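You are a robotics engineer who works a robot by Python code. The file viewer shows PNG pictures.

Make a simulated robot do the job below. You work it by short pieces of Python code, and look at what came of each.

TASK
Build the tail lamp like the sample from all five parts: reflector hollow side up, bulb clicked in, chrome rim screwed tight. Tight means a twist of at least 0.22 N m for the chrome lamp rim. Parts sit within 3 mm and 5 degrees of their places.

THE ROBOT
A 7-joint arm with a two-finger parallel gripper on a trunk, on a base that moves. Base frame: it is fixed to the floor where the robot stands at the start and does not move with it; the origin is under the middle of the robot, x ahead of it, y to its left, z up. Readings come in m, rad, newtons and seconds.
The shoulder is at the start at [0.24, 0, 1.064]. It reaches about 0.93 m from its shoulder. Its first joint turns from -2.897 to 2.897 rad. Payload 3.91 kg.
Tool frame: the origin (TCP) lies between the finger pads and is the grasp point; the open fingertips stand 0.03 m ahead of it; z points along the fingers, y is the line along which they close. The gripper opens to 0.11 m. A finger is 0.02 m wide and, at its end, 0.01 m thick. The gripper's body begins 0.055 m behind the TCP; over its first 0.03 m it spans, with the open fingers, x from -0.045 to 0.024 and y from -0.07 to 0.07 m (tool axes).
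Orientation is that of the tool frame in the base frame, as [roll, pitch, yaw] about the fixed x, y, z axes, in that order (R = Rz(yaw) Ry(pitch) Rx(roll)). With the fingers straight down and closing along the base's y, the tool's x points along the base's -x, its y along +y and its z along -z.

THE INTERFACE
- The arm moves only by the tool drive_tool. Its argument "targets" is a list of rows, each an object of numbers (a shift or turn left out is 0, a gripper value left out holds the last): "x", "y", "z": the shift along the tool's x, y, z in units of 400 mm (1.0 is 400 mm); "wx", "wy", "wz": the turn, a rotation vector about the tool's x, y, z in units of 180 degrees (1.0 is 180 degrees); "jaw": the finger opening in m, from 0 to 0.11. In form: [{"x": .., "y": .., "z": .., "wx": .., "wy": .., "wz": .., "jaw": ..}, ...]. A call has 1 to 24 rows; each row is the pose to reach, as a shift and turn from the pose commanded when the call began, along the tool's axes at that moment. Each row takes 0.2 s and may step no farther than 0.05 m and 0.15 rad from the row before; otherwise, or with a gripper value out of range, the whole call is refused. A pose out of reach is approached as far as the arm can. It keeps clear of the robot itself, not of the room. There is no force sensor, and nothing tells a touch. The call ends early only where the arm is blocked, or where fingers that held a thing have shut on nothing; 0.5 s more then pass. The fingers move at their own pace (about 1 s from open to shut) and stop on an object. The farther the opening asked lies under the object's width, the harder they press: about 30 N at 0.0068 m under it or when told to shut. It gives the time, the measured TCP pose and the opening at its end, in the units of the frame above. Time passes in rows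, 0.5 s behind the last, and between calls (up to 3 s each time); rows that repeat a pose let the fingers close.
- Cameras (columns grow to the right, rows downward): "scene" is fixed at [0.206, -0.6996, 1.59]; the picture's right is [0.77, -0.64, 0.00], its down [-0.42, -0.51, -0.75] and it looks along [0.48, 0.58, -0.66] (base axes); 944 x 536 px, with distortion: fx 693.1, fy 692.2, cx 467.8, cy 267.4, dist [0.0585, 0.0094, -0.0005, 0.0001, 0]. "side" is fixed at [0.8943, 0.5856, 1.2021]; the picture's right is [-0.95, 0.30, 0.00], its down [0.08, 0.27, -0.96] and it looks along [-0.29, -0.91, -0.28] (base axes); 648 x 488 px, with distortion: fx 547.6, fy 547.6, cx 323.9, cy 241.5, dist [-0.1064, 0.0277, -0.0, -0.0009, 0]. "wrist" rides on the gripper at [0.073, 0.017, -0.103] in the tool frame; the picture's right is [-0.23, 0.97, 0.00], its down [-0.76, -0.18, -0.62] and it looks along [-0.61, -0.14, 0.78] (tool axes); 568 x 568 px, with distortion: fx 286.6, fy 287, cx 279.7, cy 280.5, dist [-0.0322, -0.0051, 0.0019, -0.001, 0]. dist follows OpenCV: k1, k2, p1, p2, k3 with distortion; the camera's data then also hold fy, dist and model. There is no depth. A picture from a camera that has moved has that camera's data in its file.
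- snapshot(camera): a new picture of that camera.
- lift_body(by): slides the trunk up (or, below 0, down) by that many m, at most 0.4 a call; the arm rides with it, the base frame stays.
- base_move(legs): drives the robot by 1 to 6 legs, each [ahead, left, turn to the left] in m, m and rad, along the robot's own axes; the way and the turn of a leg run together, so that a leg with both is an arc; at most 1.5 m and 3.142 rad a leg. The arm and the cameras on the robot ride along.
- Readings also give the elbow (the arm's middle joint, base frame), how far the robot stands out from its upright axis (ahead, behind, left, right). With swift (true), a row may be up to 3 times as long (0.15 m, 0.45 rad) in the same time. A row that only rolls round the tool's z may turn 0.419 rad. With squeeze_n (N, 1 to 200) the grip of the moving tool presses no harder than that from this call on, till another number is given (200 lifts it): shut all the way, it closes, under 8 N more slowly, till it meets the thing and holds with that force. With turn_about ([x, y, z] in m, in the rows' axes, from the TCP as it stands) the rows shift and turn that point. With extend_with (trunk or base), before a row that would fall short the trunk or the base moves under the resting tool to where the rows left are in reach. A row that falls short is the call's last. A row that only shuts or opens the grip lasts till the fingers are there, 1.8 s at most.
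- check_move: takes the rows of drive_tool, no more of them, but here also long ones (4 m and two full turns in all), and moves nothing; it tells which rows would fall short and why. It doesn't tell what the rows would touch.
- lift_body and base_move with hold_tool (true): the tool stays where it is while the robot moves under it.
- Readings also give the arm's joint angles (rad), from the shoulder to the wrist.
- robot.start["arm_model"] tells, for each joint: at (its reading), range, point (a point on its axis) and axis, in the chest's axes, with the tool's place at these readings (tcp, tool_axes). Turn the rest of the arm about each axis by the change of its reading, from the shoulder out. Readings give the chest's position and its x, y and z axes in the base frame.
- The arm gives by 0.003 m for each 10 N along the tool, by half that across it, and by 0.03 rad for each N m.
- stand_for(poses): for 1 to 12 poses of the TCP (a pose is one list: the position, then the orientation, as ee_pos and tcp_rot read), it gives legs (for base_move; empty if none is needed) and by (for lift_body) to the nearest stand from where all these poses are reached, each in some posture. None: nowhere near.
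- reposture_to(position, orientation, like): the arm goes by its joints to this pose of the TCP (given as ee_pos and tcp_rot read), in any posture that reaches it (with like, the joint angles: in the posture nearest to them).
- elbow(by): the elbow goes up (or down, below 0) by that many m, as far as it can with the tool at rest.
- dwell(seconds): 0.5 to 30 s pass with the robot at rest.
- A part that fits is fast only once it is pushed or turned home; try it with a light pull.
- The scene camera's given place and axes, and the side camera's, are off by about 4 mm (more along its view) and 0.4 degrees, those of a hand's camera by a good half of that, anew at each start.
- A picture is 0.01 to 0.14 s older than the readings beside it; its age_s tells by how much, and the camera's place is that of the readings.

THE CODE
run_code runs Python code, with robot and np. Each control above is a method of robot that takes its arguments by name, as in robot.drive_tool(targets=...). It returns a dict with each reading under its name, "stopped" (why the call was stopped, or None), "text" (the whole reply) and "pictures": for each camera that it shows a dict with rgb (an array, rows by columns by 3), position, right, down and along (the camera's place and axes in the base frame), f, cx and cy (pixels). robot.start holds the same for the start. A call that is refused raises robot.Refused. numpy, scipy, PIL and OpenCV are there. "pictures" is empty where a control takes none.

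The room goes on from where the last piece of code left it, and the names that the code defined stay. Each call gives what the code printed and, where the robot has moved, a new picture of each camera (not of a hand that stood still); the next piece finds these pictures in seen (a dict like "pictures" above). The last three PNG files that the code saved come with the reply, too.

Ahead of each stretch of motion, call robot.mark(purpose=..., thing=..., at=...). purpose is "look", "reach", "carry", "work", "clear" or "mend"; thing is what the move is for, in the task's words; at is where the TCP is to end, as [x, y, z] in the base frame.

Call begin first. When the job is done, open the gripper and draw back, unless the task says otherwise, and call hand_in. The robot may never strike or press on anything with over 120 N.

Request:
begin()

```text
The code runs in /workdir/runs/start0.
clock: 0.0
ee_pos: [0.5255, -0.1802, 1.115]
tcp_rot: [-3.141, 0.0, -3.14]
finger_gap: 0.1099
joint angles: [-0.564, 1.862, 0.983, 2.087, 0.998, 1.895, 1.433]
elbow: [0.5424, 0.1561, 1.1839]
trunk travel left (down, up): [-0.579, 0.103]
robot x, y, heading: [-0.0001, -0.0019, -0.005]
stands out: [0.616, 0.34, 0.34, 0.34]
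chest position: [0.141, -0.0003, 1.0642]
chest axes: [[1.0, 0.0, 0.0], [0.0, 1.0, 0.0], [0.0, 0.0, 1.0]]
at 0 s; pictures: scene, wrist, side
```

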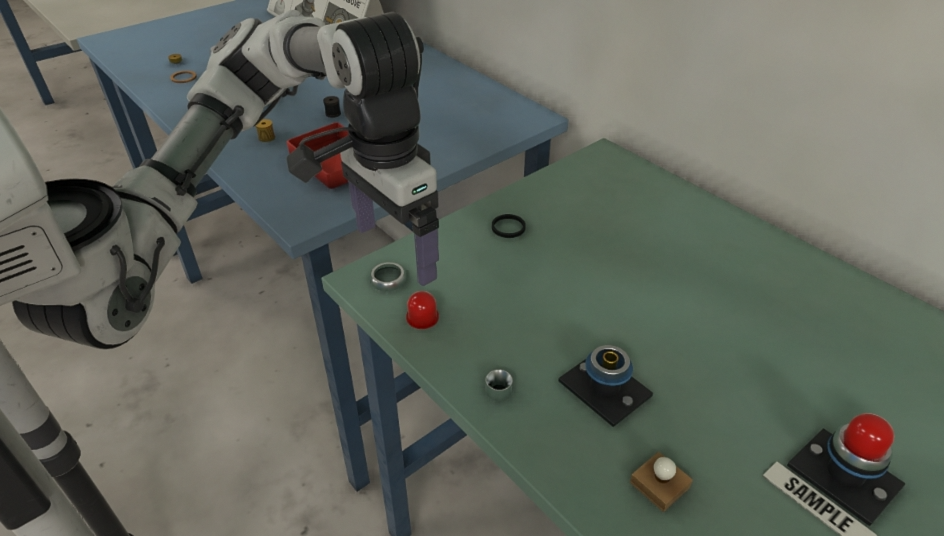

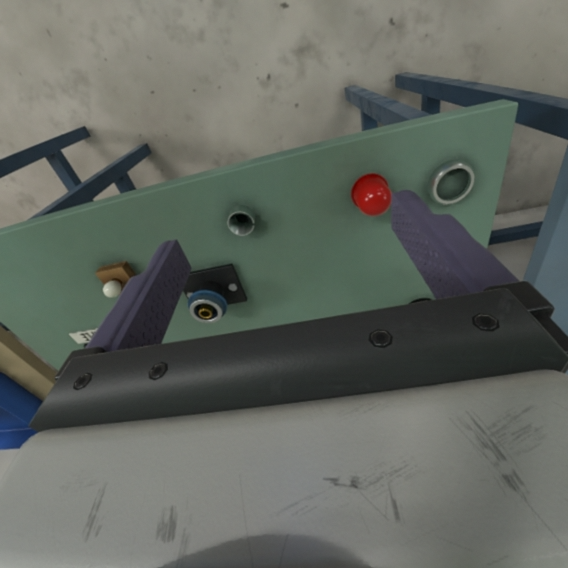

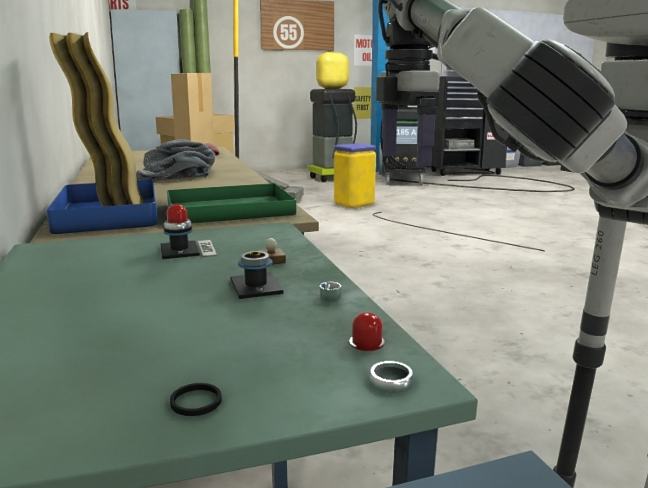

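```python
import cv2, json
from PIL import Image
S=robot.start
print({k:(v if k!='pictures' else None) for k,v in S.items()})
for c,p in S['pictures'].items():
    print(c,{k:v for k,v in p.items() if k!='rgb'})
def crop(p,box,sc,fn):
    im=Image.fromarray(p['rgb'] if isinstance(p,dict) else p).crop(box)
    im=im.resize((int(im.width*sc),int(im.height*sc)),Image.BICUBIC); im.save(fn)
P0=S['pictures']
crop(P0['scene'],(540,320,944,536),4,'a.png')
crop(P0['scene'],(350,195,550,415),5,'b.png')
crop(P0['side'],(140,190,430,430),5,'c.png')
```

```text
{'stopped': None, 'text': 'clock: 0.0\nee_pos: [0.5255, -0.1802, 1.115]\ntcp_rot: [-3.141, 0.0, -3.14]\nfinger_gap: 0.1099\njoint angles: [-0.564, 1.862, 0.983, 2.087, 0.998, 1.895, 1.433]\nelbow: [0.5424, 0.1561, 1.1839]\ntrunk travel left (down, up): [-0.579, 0.103]\nrobot x, y, heading: [-0.0001, -0.0019, -0.005]\nstands out: [0.616, 0.34, 0.34, 0.34]\nchest position: [0.141, -0.0003, 1.0642]\nchest axes: [[1.0, 0.0, 0.0], [0.0, 1.0, 0.0], [0.0, 0.0, 1.0]]', 'clock': 0.0, 'ee_pos': [0.5255, -0.1802, 1.115], 'tcp_rot': [-3.141, 0.0, -3.14], 'finger_gap': 0.1099, 'joint angles': [-0.564, 1.862, 0.983, 2.087, 0.998, 1.895, 1.433], 'elbow': [0.5424, 0.1561, 1.1839], 'trunk travel left (down, up)': [-0.579, 0.103], 'robot x, y, heading': [-0.0001, -0.0019, -0.005], 'stands out': [0.616, 0.34, 0.34, 0.34], 'chest position': [0.141, -0.0003, 1.0642], 'chest axes': [[1.0, 0.0, 0.0], [0.0, 1.0, 0.0], [0.0, 0.0, 1.0]], 'pictures': None, 'arm_model': {'at': [-0.56304, 1.86262, 0.98245, 2.08759, 0.9992, 1.89595, 1.43204], 'range': [[-2.86234, 2.86234], [-1.15192, 2.16421], [-2.56563, 2.56563], [0.03491, 2.56563], [-2.86234, 2.86234], [-2.00713, 2.00713], [-3.00197, 3.00197]], 'point': [[0.1, 0.0, 0.1], [0.1, 0.0, 0.0], [0.1875, 0.0552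, 0.0311], [0.4025, 0.1562, 0.1223], [0.4175, 0.0501, 0.1773], [0.3853, -0.1796, 0.2556], [0.3854, -0.1797, 0.1856]], 'axis': [[0.0, 0.0, -1.0], [0.5338, -0.8456, 0.0], [0.8099, 0.5112, 0.2877], [0.4986, -0.3416, -0.7967], [-0.1315, -0.9383, 0.32], [0.9903, -0.1387, 0.0002], [0.0001, -0.0005, -1.0]], 'slides': [False, False, False, False, False, False, False], 'tcp': [0.3854, -0.1797, 0.0506], 'tool_axes': [[-1.0, 0.0005, -0.0001], [0.0005, 1.0, -0.0005], [0.0001, -0.0005, -1.0]]}}
scene {'position': array([ 0.206 , -0.6996,  1.59  ]), 'right': array([ 0.772 , -0.6356,  0.    ]), 'down': array([-0.4203, -0.5105, -0.7501]), 'along': array([ 0.4768,  0.5791, -0.6613]), 'f': 693.1, 'cx': 467.8, 'cy': 267.4, 'fy': 692.2, 'dist': array([ 0.0585,  0.0094, -0.0005,  0.0001,  0.    ]), 'model': 'radial', 'age_s': 0.02}
wrist {'position': array([ 0.4523, -0.1624,  1.2177]), 'right': array([ 2.276e-01,  9.737e-01, -9.000e-04]), 'down': array([ 0.7618, -0.1774,  0.6231]), 'along': array([ 0.6065, -0.1425, -0.7822]), 'f': 286.6, 'cx': 279.7, 'cy': 280.5, 'fy': 287.0, 'dist': array([-0.0322, -0.0051,  0.0019, -0.001 ,  0.    ]), 'model': 'radial', 'age_s': 0.028}
side {'position': array([0.8943, 0.5856, 1.2021]), 'right': array([-0.9541,  0.2994,  0.    ]), 'down': array([ 0.0849,  0.2707, -0.9589]), 'along': array([-0.2871, -0.9149, -0.2837]), 'f': 547.6, 'cx': 323.9, 'cy': 241.5, 'fy': 547.6, 'dist': array([-0.1064,  0.0277, -0.    , -0.0009,  0.    ]), 'model': 'radial', 'age_s': 0.053}
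at 0 s; pictures: a.png, b.png, c.png
```

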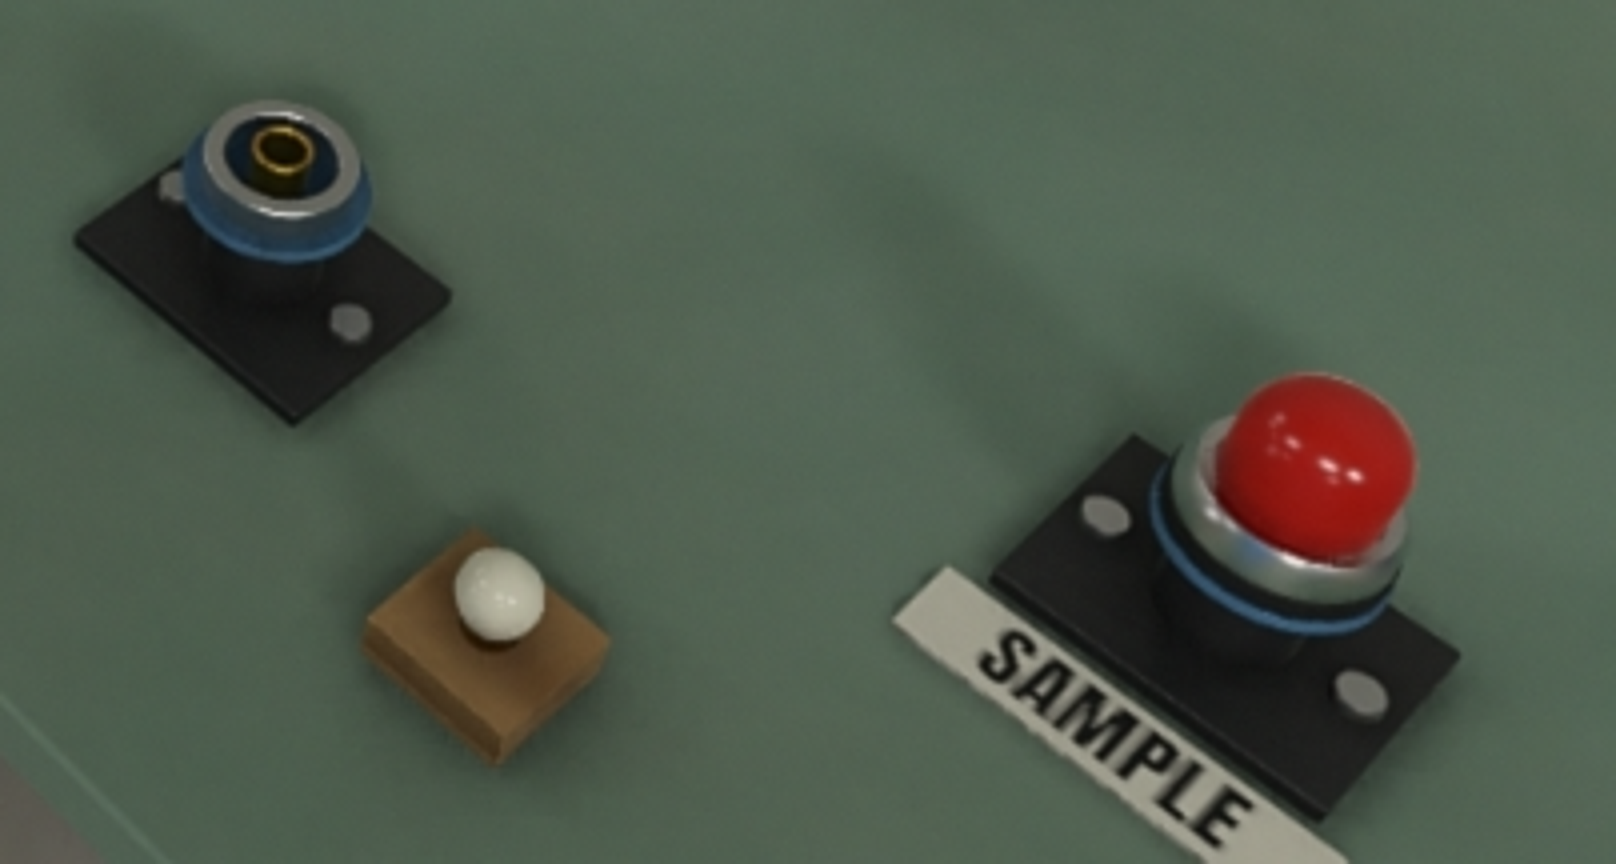

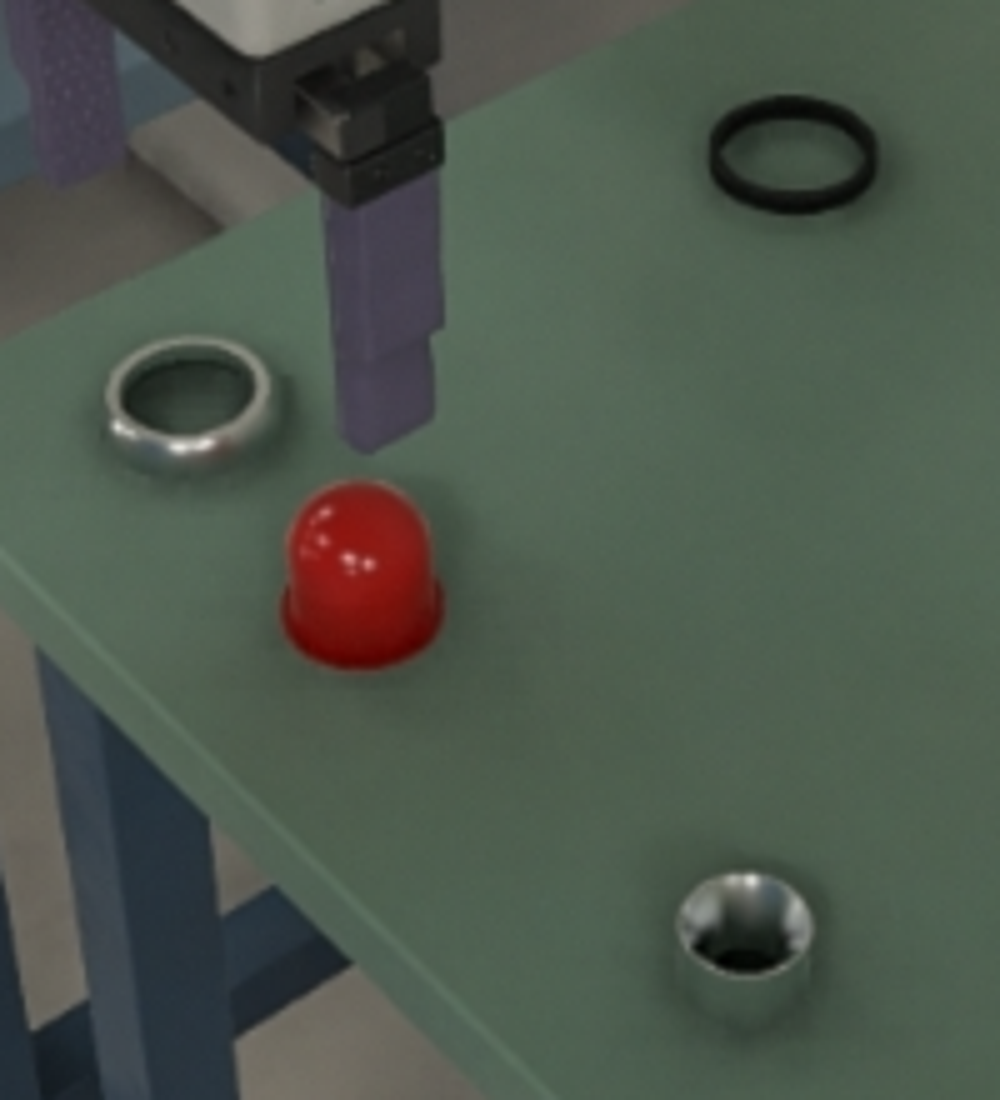

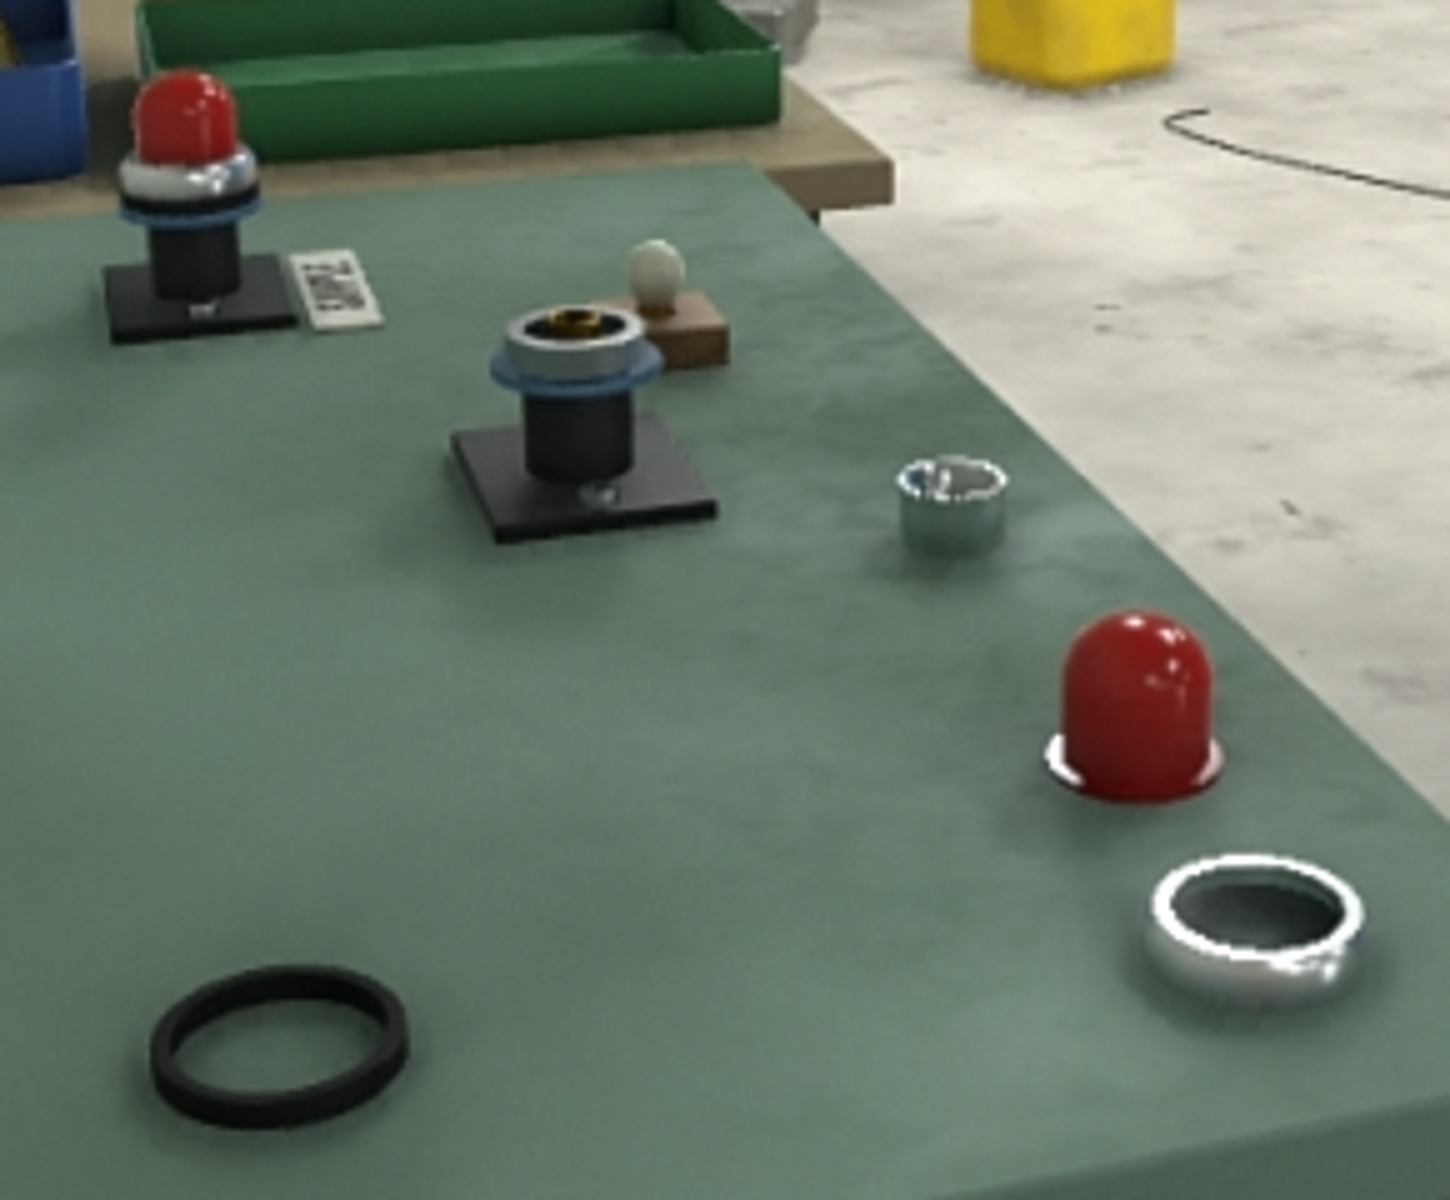

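```python
from scipy.spatial.transform import Rotation as Rot
from scipy.optimize import least_squares
def K(p): return np.array([[p['f'],0,p['cx']],[0,p.get('fy',p['f']),p['cy']],[0,0,1.]])
def Rc(p):
    M=np.array([p['right'],p['down'],p['along']],float)
    u,s,vt=np.linalg.svd(M); return u@vt
def proj(p,X):
    X=np.atleast_2d(np.array(X,float)); Xc=(X-p['position'])@Rc(p).T
    uv,_=cv2.projectPoints(Xc.reshape(-1,1,3),np.zeros(3),np.zeros(3),K(p),np.array(p['dist'],float))
    return uv.reshape(-1,2)
def ray(p,uv):
    n=cv2.undistortPoints(np.array(uv,float).reshape(-1,1,2),K(p),np.array(p['dist'],float)).reshape(-1,2)
    d=np.c_[n,np.ones(len(n))]@Rc(p); d/=np.linalg.norm(d,axis=1)[:,None]
    return d if len(d)>1 else d[0]
def onz(p,uv,z):
    d=ray(p,uv); t=(z-p['position'][2])/d[...,2]
    return p['position']+d*np.array(t)[...,None]
def tri(obs):
    A=np.zeros((3,3));b=np.zeros(3)
    for p,uv in obs:
        d=ray(p,uv);M=np.eye(3)-np.outer(d,d);A+=M;b+=M@p['position']
    X=np.linalg.solve(A,b)
    return X,[np.round(proj(p,X)[0]-uv,1) for p,uv in obs]
def snap(c,n=6):
    ims=[]
    for i in range(n):
        r=robot.snapshot(camera=c); p=r['pictures'][c]; ims.append(p['rgb'].astype(float))
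    p=dict(p); p['rgb']=np.clip(np.mean(ims,0)+.5,0,255).astype(np.uint8); p['r']={k:v for k,v in r.items() if k!='pictures'}
    return p
A0={c:snap(c,8) for c in ['scene','side','wrist']}
print(A0['wrist']['r'])
def tiles(items,fn,size=480,cols=3,gam=1.0):
    from PIL import ImageDraw
    rows=(len(items)+cols-1)//cols
    W=Image.new('RGB',(cols*size,rows*size))
    for i,(p,c,h) in enumerate(items):
        x0,y0=int(c[0]-h),int(c[1]-h)
        a=p['rgb']
        if gam!=1: a=(255*(a/255.)**gam).astype(np.uint8)
        im=Image.fromarray(a).crop((x0,y0,x0+2*h,y0+2*h)).resize((size,size),Image.BICUBIC)
        d=ImageDraw.Draw(im); d.text((3,3),f"x0={x0} y0={y0} s={size/2/h:.2f}",fill=(255,255,0))
        W.paste(im,((i%cols)*size,(i//cols)*size))
    W.save(fn)
sc,sd,wr=A0['scene'],A0['side'],A0['wrist']
tiles([(sc,(609,368),30),(sc,(499,383),30),(sc,(663,475),30),(sc,(422,310),30),(sc,(388,276),30),(sc,(508,226),30)],'a.png',gam=.8)
tiles([(sd,(256,272),30),(sd,(330,291),30),(sd,(178,228),30),(sd,(367,332),30),(sd,(390,376),30),(sd,(196,399),30)],'b.png',gam=.8)
tiles([(wr,(208,303),30),(wr,(241,222),30),(wr,(113,283),30),(wr,(372,194),30),(wr,(452,184),30)],'c.png',gam=.8)
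```

```text
{'stopped': None, 'text': 'taken', 'taken': ''}
at 0 s; pictures: a.png, b.png, c.png
```

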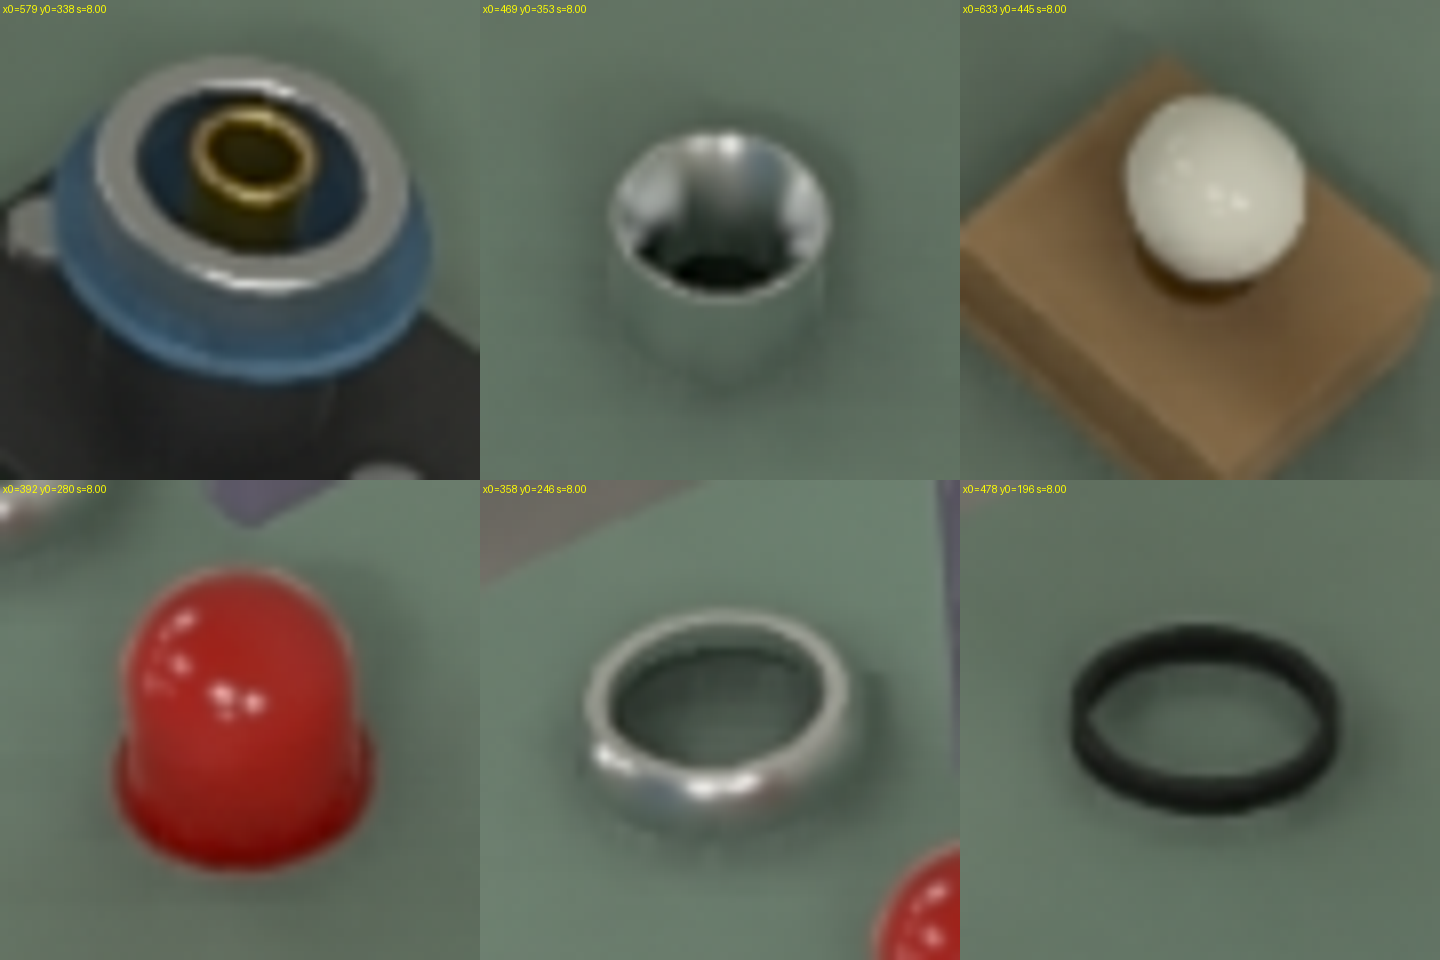

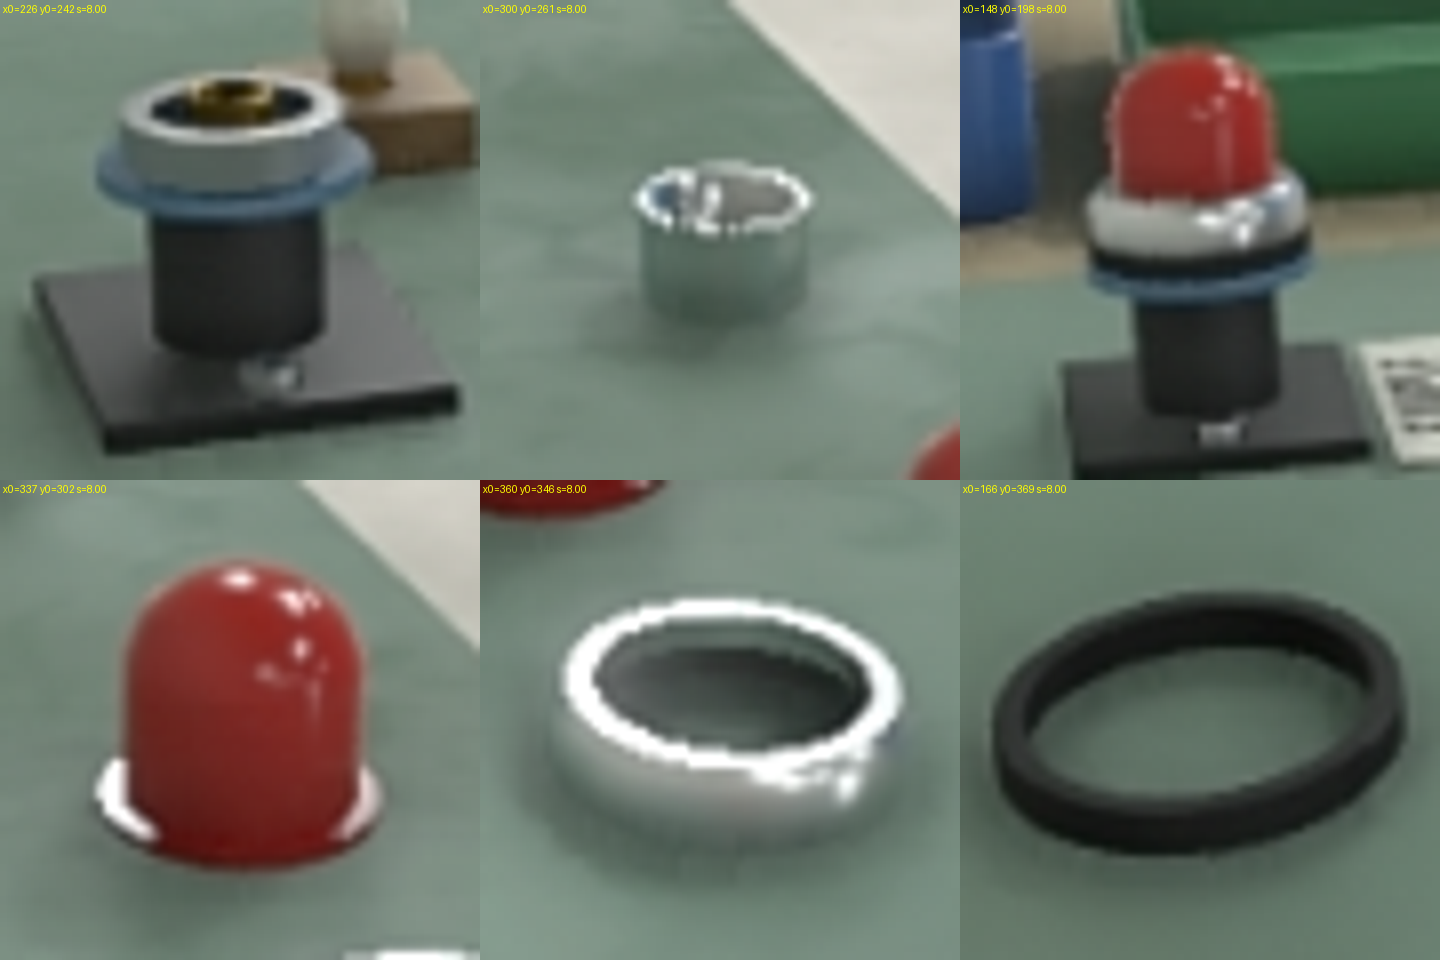

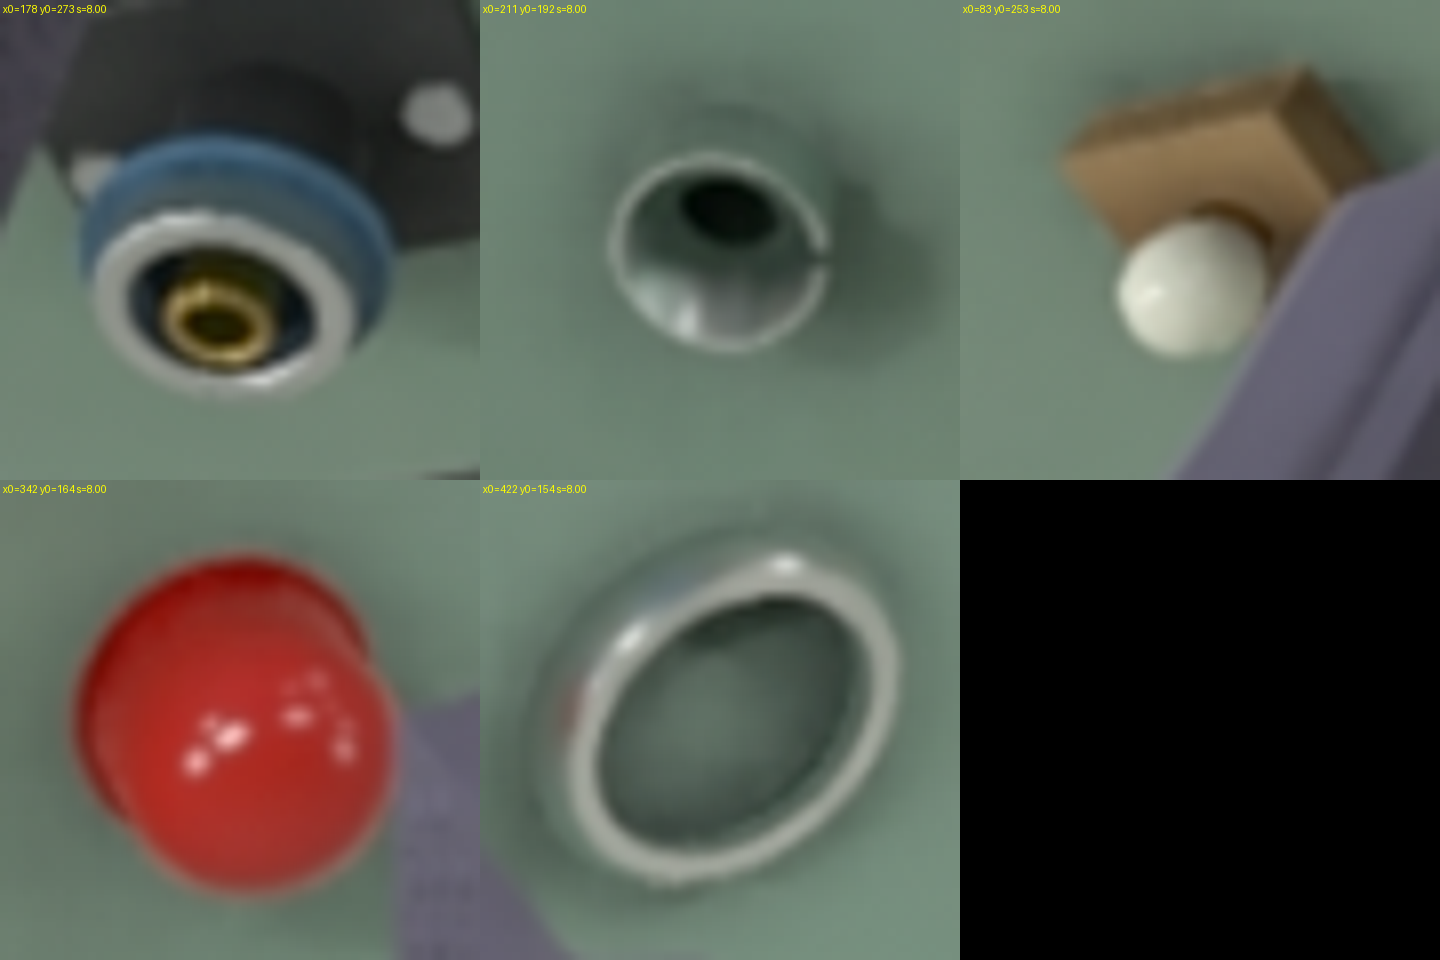

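```python
def T(x0,y0,X,Y,s=8,size=480): return np.array([x0+(X%size)/s-.5,y0+(Y%size)/s-.5])
pts={
'neck':[(sc,T(579,338,251,175)),(sd,T(226,242,232,107)),(wr,T(178,273,224,305))],
'sock':[(sc,T(579,338,254,155)),(sd,T(226,242,231,92)),(wr,T(178,273,218,324))],
'refl':[(sc,T(469,353,720,216)),(sd,T(300,261,724,197)),(wr,T(211,192,719,252))],
'bulb':[(sc,T(633,445,1215,189)),(sd,np.array([140+656/5-.5,190+272/5-.5])),(wr,T(83,253,1195,287))],
'rimtop':[(sc,T(358,246,717,697)),(sd,T(360,346,733,684)),(wr,T(422,154,735,722))],
'lensbase':[(sc,T(392,280,243,775)),(sd,T(337,302,240,800))],
'seal':[(sc,T(478,196,1206,719)),(sd,T(166,369,1200,722))],
'tabcorner':[(sc,np.array([322.5,278.])),(sd,np.array([476.5,400.5])),(wr,np.array([517.,103.]))],
}
for k,o in pts.items():
    X,r=tri(o); print(k,np.round(X,4),r)
    if len(o)==3:
        for a,b in [(0,1),(0,2),(1,2)]:
            X,r=tri([o[a],o[b]]); print('   ',a,b,np.round(X,4),r)
crop(wr,(0,0,568,568),2,'a.png')
crop(sd,(360,20,460,200),6,'b.png')
crop(sc,(280,120,460,300),6,'c.png')
```

```text
neck [ 0.7332 -0.3499  0.8971] [array([-1.2, -0.9]), array([-0.5,  0.8]), array([-1.4,  0.3])]
    0 1 [ 0.7322 -0.3523  0.8979] [array([-0.3,  0.2]), array([-0.2, -0.1])]
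    0 2 [ 0.7366 -0.3498  0.8929] [array([ 0. , -0.1]), array([-0. , -0.1])]
    1 2 [ 0.7323 -0.3469  0.8989] [array([0.2, 0.3]), array([-0.1,  0.4])]
sock [ 0.7335 -0.3498  0.9013] [array([-1.1, -0.7]), array([-0.6,  0.4]), array([-1.1, -0. ])]
    0 1 [ 0.7326 -0.3517  0.9018] [array([-0.4,  0.3]), array([-0.3, -0.2])]
    0 2 [ 0.7363 -0.3499  0.8983] [array([ 0.1, -0.2]), array([-0. , -0.1])]
    1 2 [ 0.7327 -0.3473  0.9028] [array([0., 0.]), array([-0.,  0.])]
refl [ 0.6192 -0.2597  0.859 ] [array([-1.5, -0.8]), array([-0.7,  0.6]), array([-1.5,  0.3])]
    0 1 [ 0.6183 -0.2621  0.8595] [array([-0.8,  0.3]), array([-0.6, -0.2])]
    0 2 [ 0.6221 -0.259   0.8538] [array([-0.3,  0.2]), array([0. , 0.3])]
    1 2 [ 0.6185 -0.2572  0.8609] [array([0.1, 0.1]), array([-0. ,  0.2])]
bulb [ 0.6742 -0.4906  0.8727] [array([-1.2, -0.5]), array([-0.6,  0.4]), array([-1.2,  0.1])]
    0 1 [ 0.6733 -0.492   0.8735] [array([-0.6,  0.3]), array([-0.3, -0.2])]
    0 2 [ 0.6763 -0.4912  0.8701] [array([-0. ,  0.1]), array([0. , 0.1])]
    1 2 [ 0.6735 -0.4872  0.8744] [array([0., 0.]), array([-0. ,  0.1])]
rimtop [0.6312 0.0264 0.8494] [array([-2.3, -1.4]), array([-1.2,  0.6]), array([-2.8,  0.6])]
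    0 1 [0.6306 0.023  0.8486] [array([-1.4,  0.3]), array([-1.8, -0.2])]
    0 2 [0.6423 0.0405 0.8294] [array([-0.7,  0.4]), array([-0.1,  1. ])]
    1 2 [0.6305 0.0289 0.8514] [array([0.2, 0.1]), array([-0.1,  0.2])]
lensbase [ 0.6213 -0.0829  0.8378] [array([-1.1,  0.3]), array([-1.2, -0.2])]
seal [ 8.722e-01 -8.000e-04  8.389e-01] [array([-0.5,  0.3]), array([-0.8, -0.4])]
tabcorner [0.5516 0.0988 0.8338] [array([-3.1, -1.8]), array([-2.2,  0.6]), array([-3.6,  0.8])]
    0 1 [0.5508 0.0957 0.8326] [array([-2.4,  0. ]), array([-3.2,  0. ])]
    0 2 [0.5596 0.1149 0.8139] [array([-2.2,  0.1]), array([-2.1,  2.8])]
    1 2 [0.5507 0.1016 0.8362] [array([-0.2,  0. ]), array([ 0.1, -0.2])]
at 0 s; pictures: a.png, b.png, c.png
```

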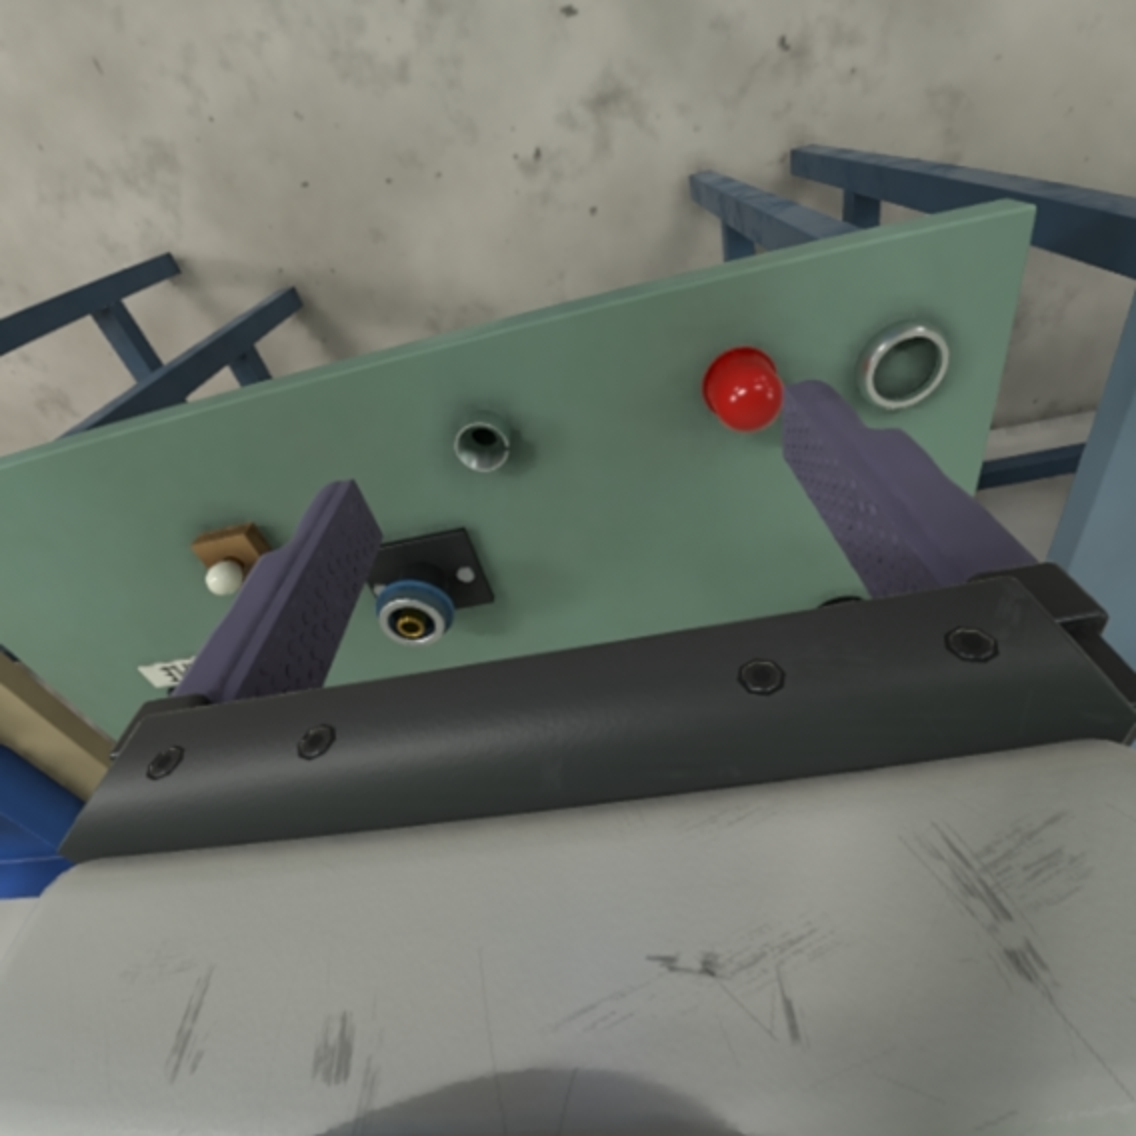

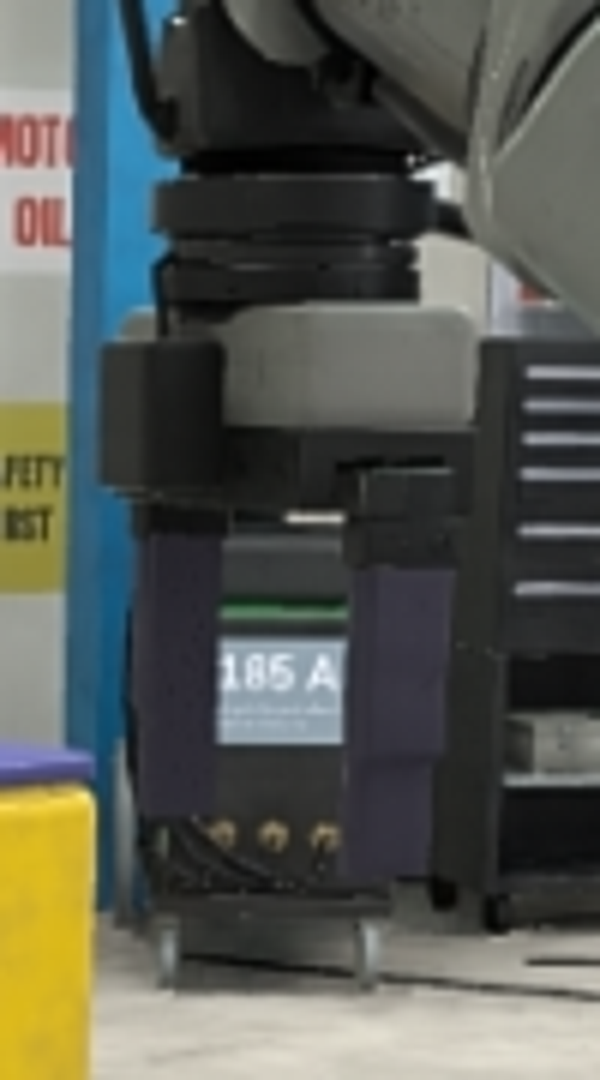

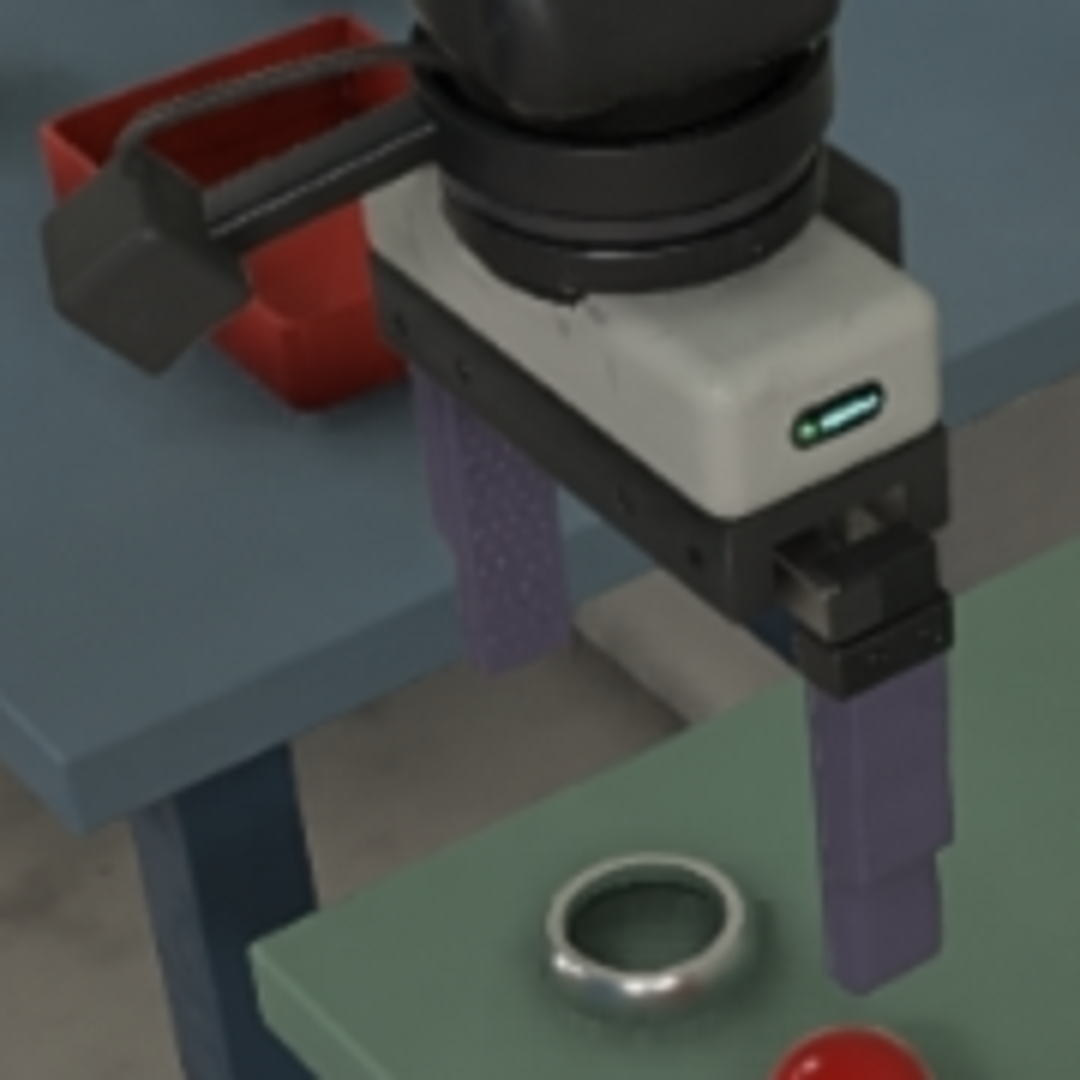

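```python
from PIL import ImageDraw
def circ(c,r,n=90,R=None):
    a=np.linspace(0,2*np.pi,n); P=np.c_[r*np.cos(a),r*np.sin(a),0*a]
    if R is not None: P=P@R.T
    return np.array(c)+P
COL=[(255,255,0),(0,255,255),(255,0,255),(0,255,0),(255,128,0),(255,255,255),(80,80,255),(255,0,0)]
def view(items,fn,size=700,cols=2,gam=.8,grid=True):
    rows=(len(items)+cols-1)//cols
    W=Image.new('RGB',(min(cols,len(items))*size,rows*size))
    for i,it in enumerate(items):
        p,c,h=it[:3]; curves=it[3] if len(it)>3 else []
        if len(c)==3: c=proj(p,c)[0]
        x0,y0=int(c[0]-h),int(c[1]-h); s=size/2/h
        a=(255*(p['rgb']/255.)**gam).astype(np.uint8)
        im=Image.fromarray(a).crop((x0,y0,x0+2*h,y0+2*h)).resize((size,size),Image.BICUBIC)
        d=ImageDraw.Draw(im)
        if grid:
            st=10 if h<=70 else (20 if h<=150 else 50)
            for u in range((x0//st+1)*st,x0+2*h,st):
                X=(u-x0+.5)*s; d.line([X,0,X,8],fill=(255,255,0)); d.text((X+2,6),str(u),fill=(255,255,0))
            for v in range((y0//st+1)*st,y0+2*h,st):
                Y=(v-y0+.5)*s; d.line([0,Y,8,Y],fill=(255,255,0)); d.text((9,Y-5),str(v),fill=(255,255,0))
        d.text((size-170,size-14),f"x0={x0} y0={y0} s={s:.3f}",fill=(255,255,0))
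        for j,C in enumerate(curves):
            C=np.array(C); uv=proj(p,C) if C.shape[1]==3 else C
            q=(uv-[x0,y0]+.5)*s
            if C.shape[1]==3: d.line([tuple(x) for x in q],fill=COL[j%8],width=1)
            else:
                for x in q: d.ellipse([x[0]-1,x[1]-1,x[0]+1,x[1]+1],fill=COL[j%8])
        W.paste(im,((i%cols)*size,(i//cols)*size))
    W.save(fn)
def RR(rpy): return Rot.from_euler('xyz',rpy).as_matrix()
def fingers(pos,R,gap):
    out=[]
    for s in (1,-1):
        y0=s*gap/2;y1=s*(gap/2+.01)
        L=np.array([[.01,y0,0],[.01,y0,.03],[-.01,y0,.03],[-.01,y0,0],[-.01,y0,.03],[-.01,y1,.03],[-.01,y1,0.01],[-.01,y1,.03],[.01,y1,.03],[.01,y1,0.01],[.01,y1,.03],[.01,y0,.03]])
        out.append(np.array(pos)+L@R.T)
    return out
p0=np.array(S['ee_pos']);R0=RR(S['tcp_rot'])
F=fingers(p0,R0,.11)
view([(sc,(395,240),55,F),(sd,(407,145),35,F),(wr,(165,270),45,F),(wr,(420,220),45,F)],'a.png',gam=.6)
def dia(p,X,wpx): 
    return wpx/p['f']*((np.array(X)-p['position'])@p['along'])
def width(p,z,u1,u2): return np.linalg.norm(onz(p,u1,z)-onz(p,u2,z))
print('neck OD',width(sd,.898,T(226,242,120,112),T(226,242,344,112)),'ID',width(sd,.898,T(226,242,151,107),T(226,242,313,107)),'sock',width(sd,.902,T(226,242,189,92),T(226,242,275,92)),'flange',width(sd,.886,T(226,242,96,165),T(226,242,375,165)))
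print('refl',width(sd,.8595,T(300,261,637,197),T(300,261,812,197)))
print('lens',width(sd,.838,T(337,302,97,800),T(337,302,384,800)),width(sd,.838,T(337,302,127,800),T(337,302,358,800)))
print('rim',width(sd,.849,T(360,346,594,684),T(360,346,872,684)),width(sd,.84,T(360,346,550,735),T(360,346,905,735)))
print('seal',width(sd,.839,T(166,369,992,722),T(166,369,1408,722)),width(sd,.839,T(166,369,1025,722),T(166,369,1373,722)))
```

```text
neck OD 0.050659370940808524 ID 0.03676738077933896 sock 0.019470029942103468 flange 0.06320223188852674
refl 0.038030672909845964
lens 0.052187385692185784 0.042004118111254644
rim 0.04418568881499641 0.056633798746840026
seal 0.06246321099229304 0.052251932873557304
at 0 s; pictures: a.png
```

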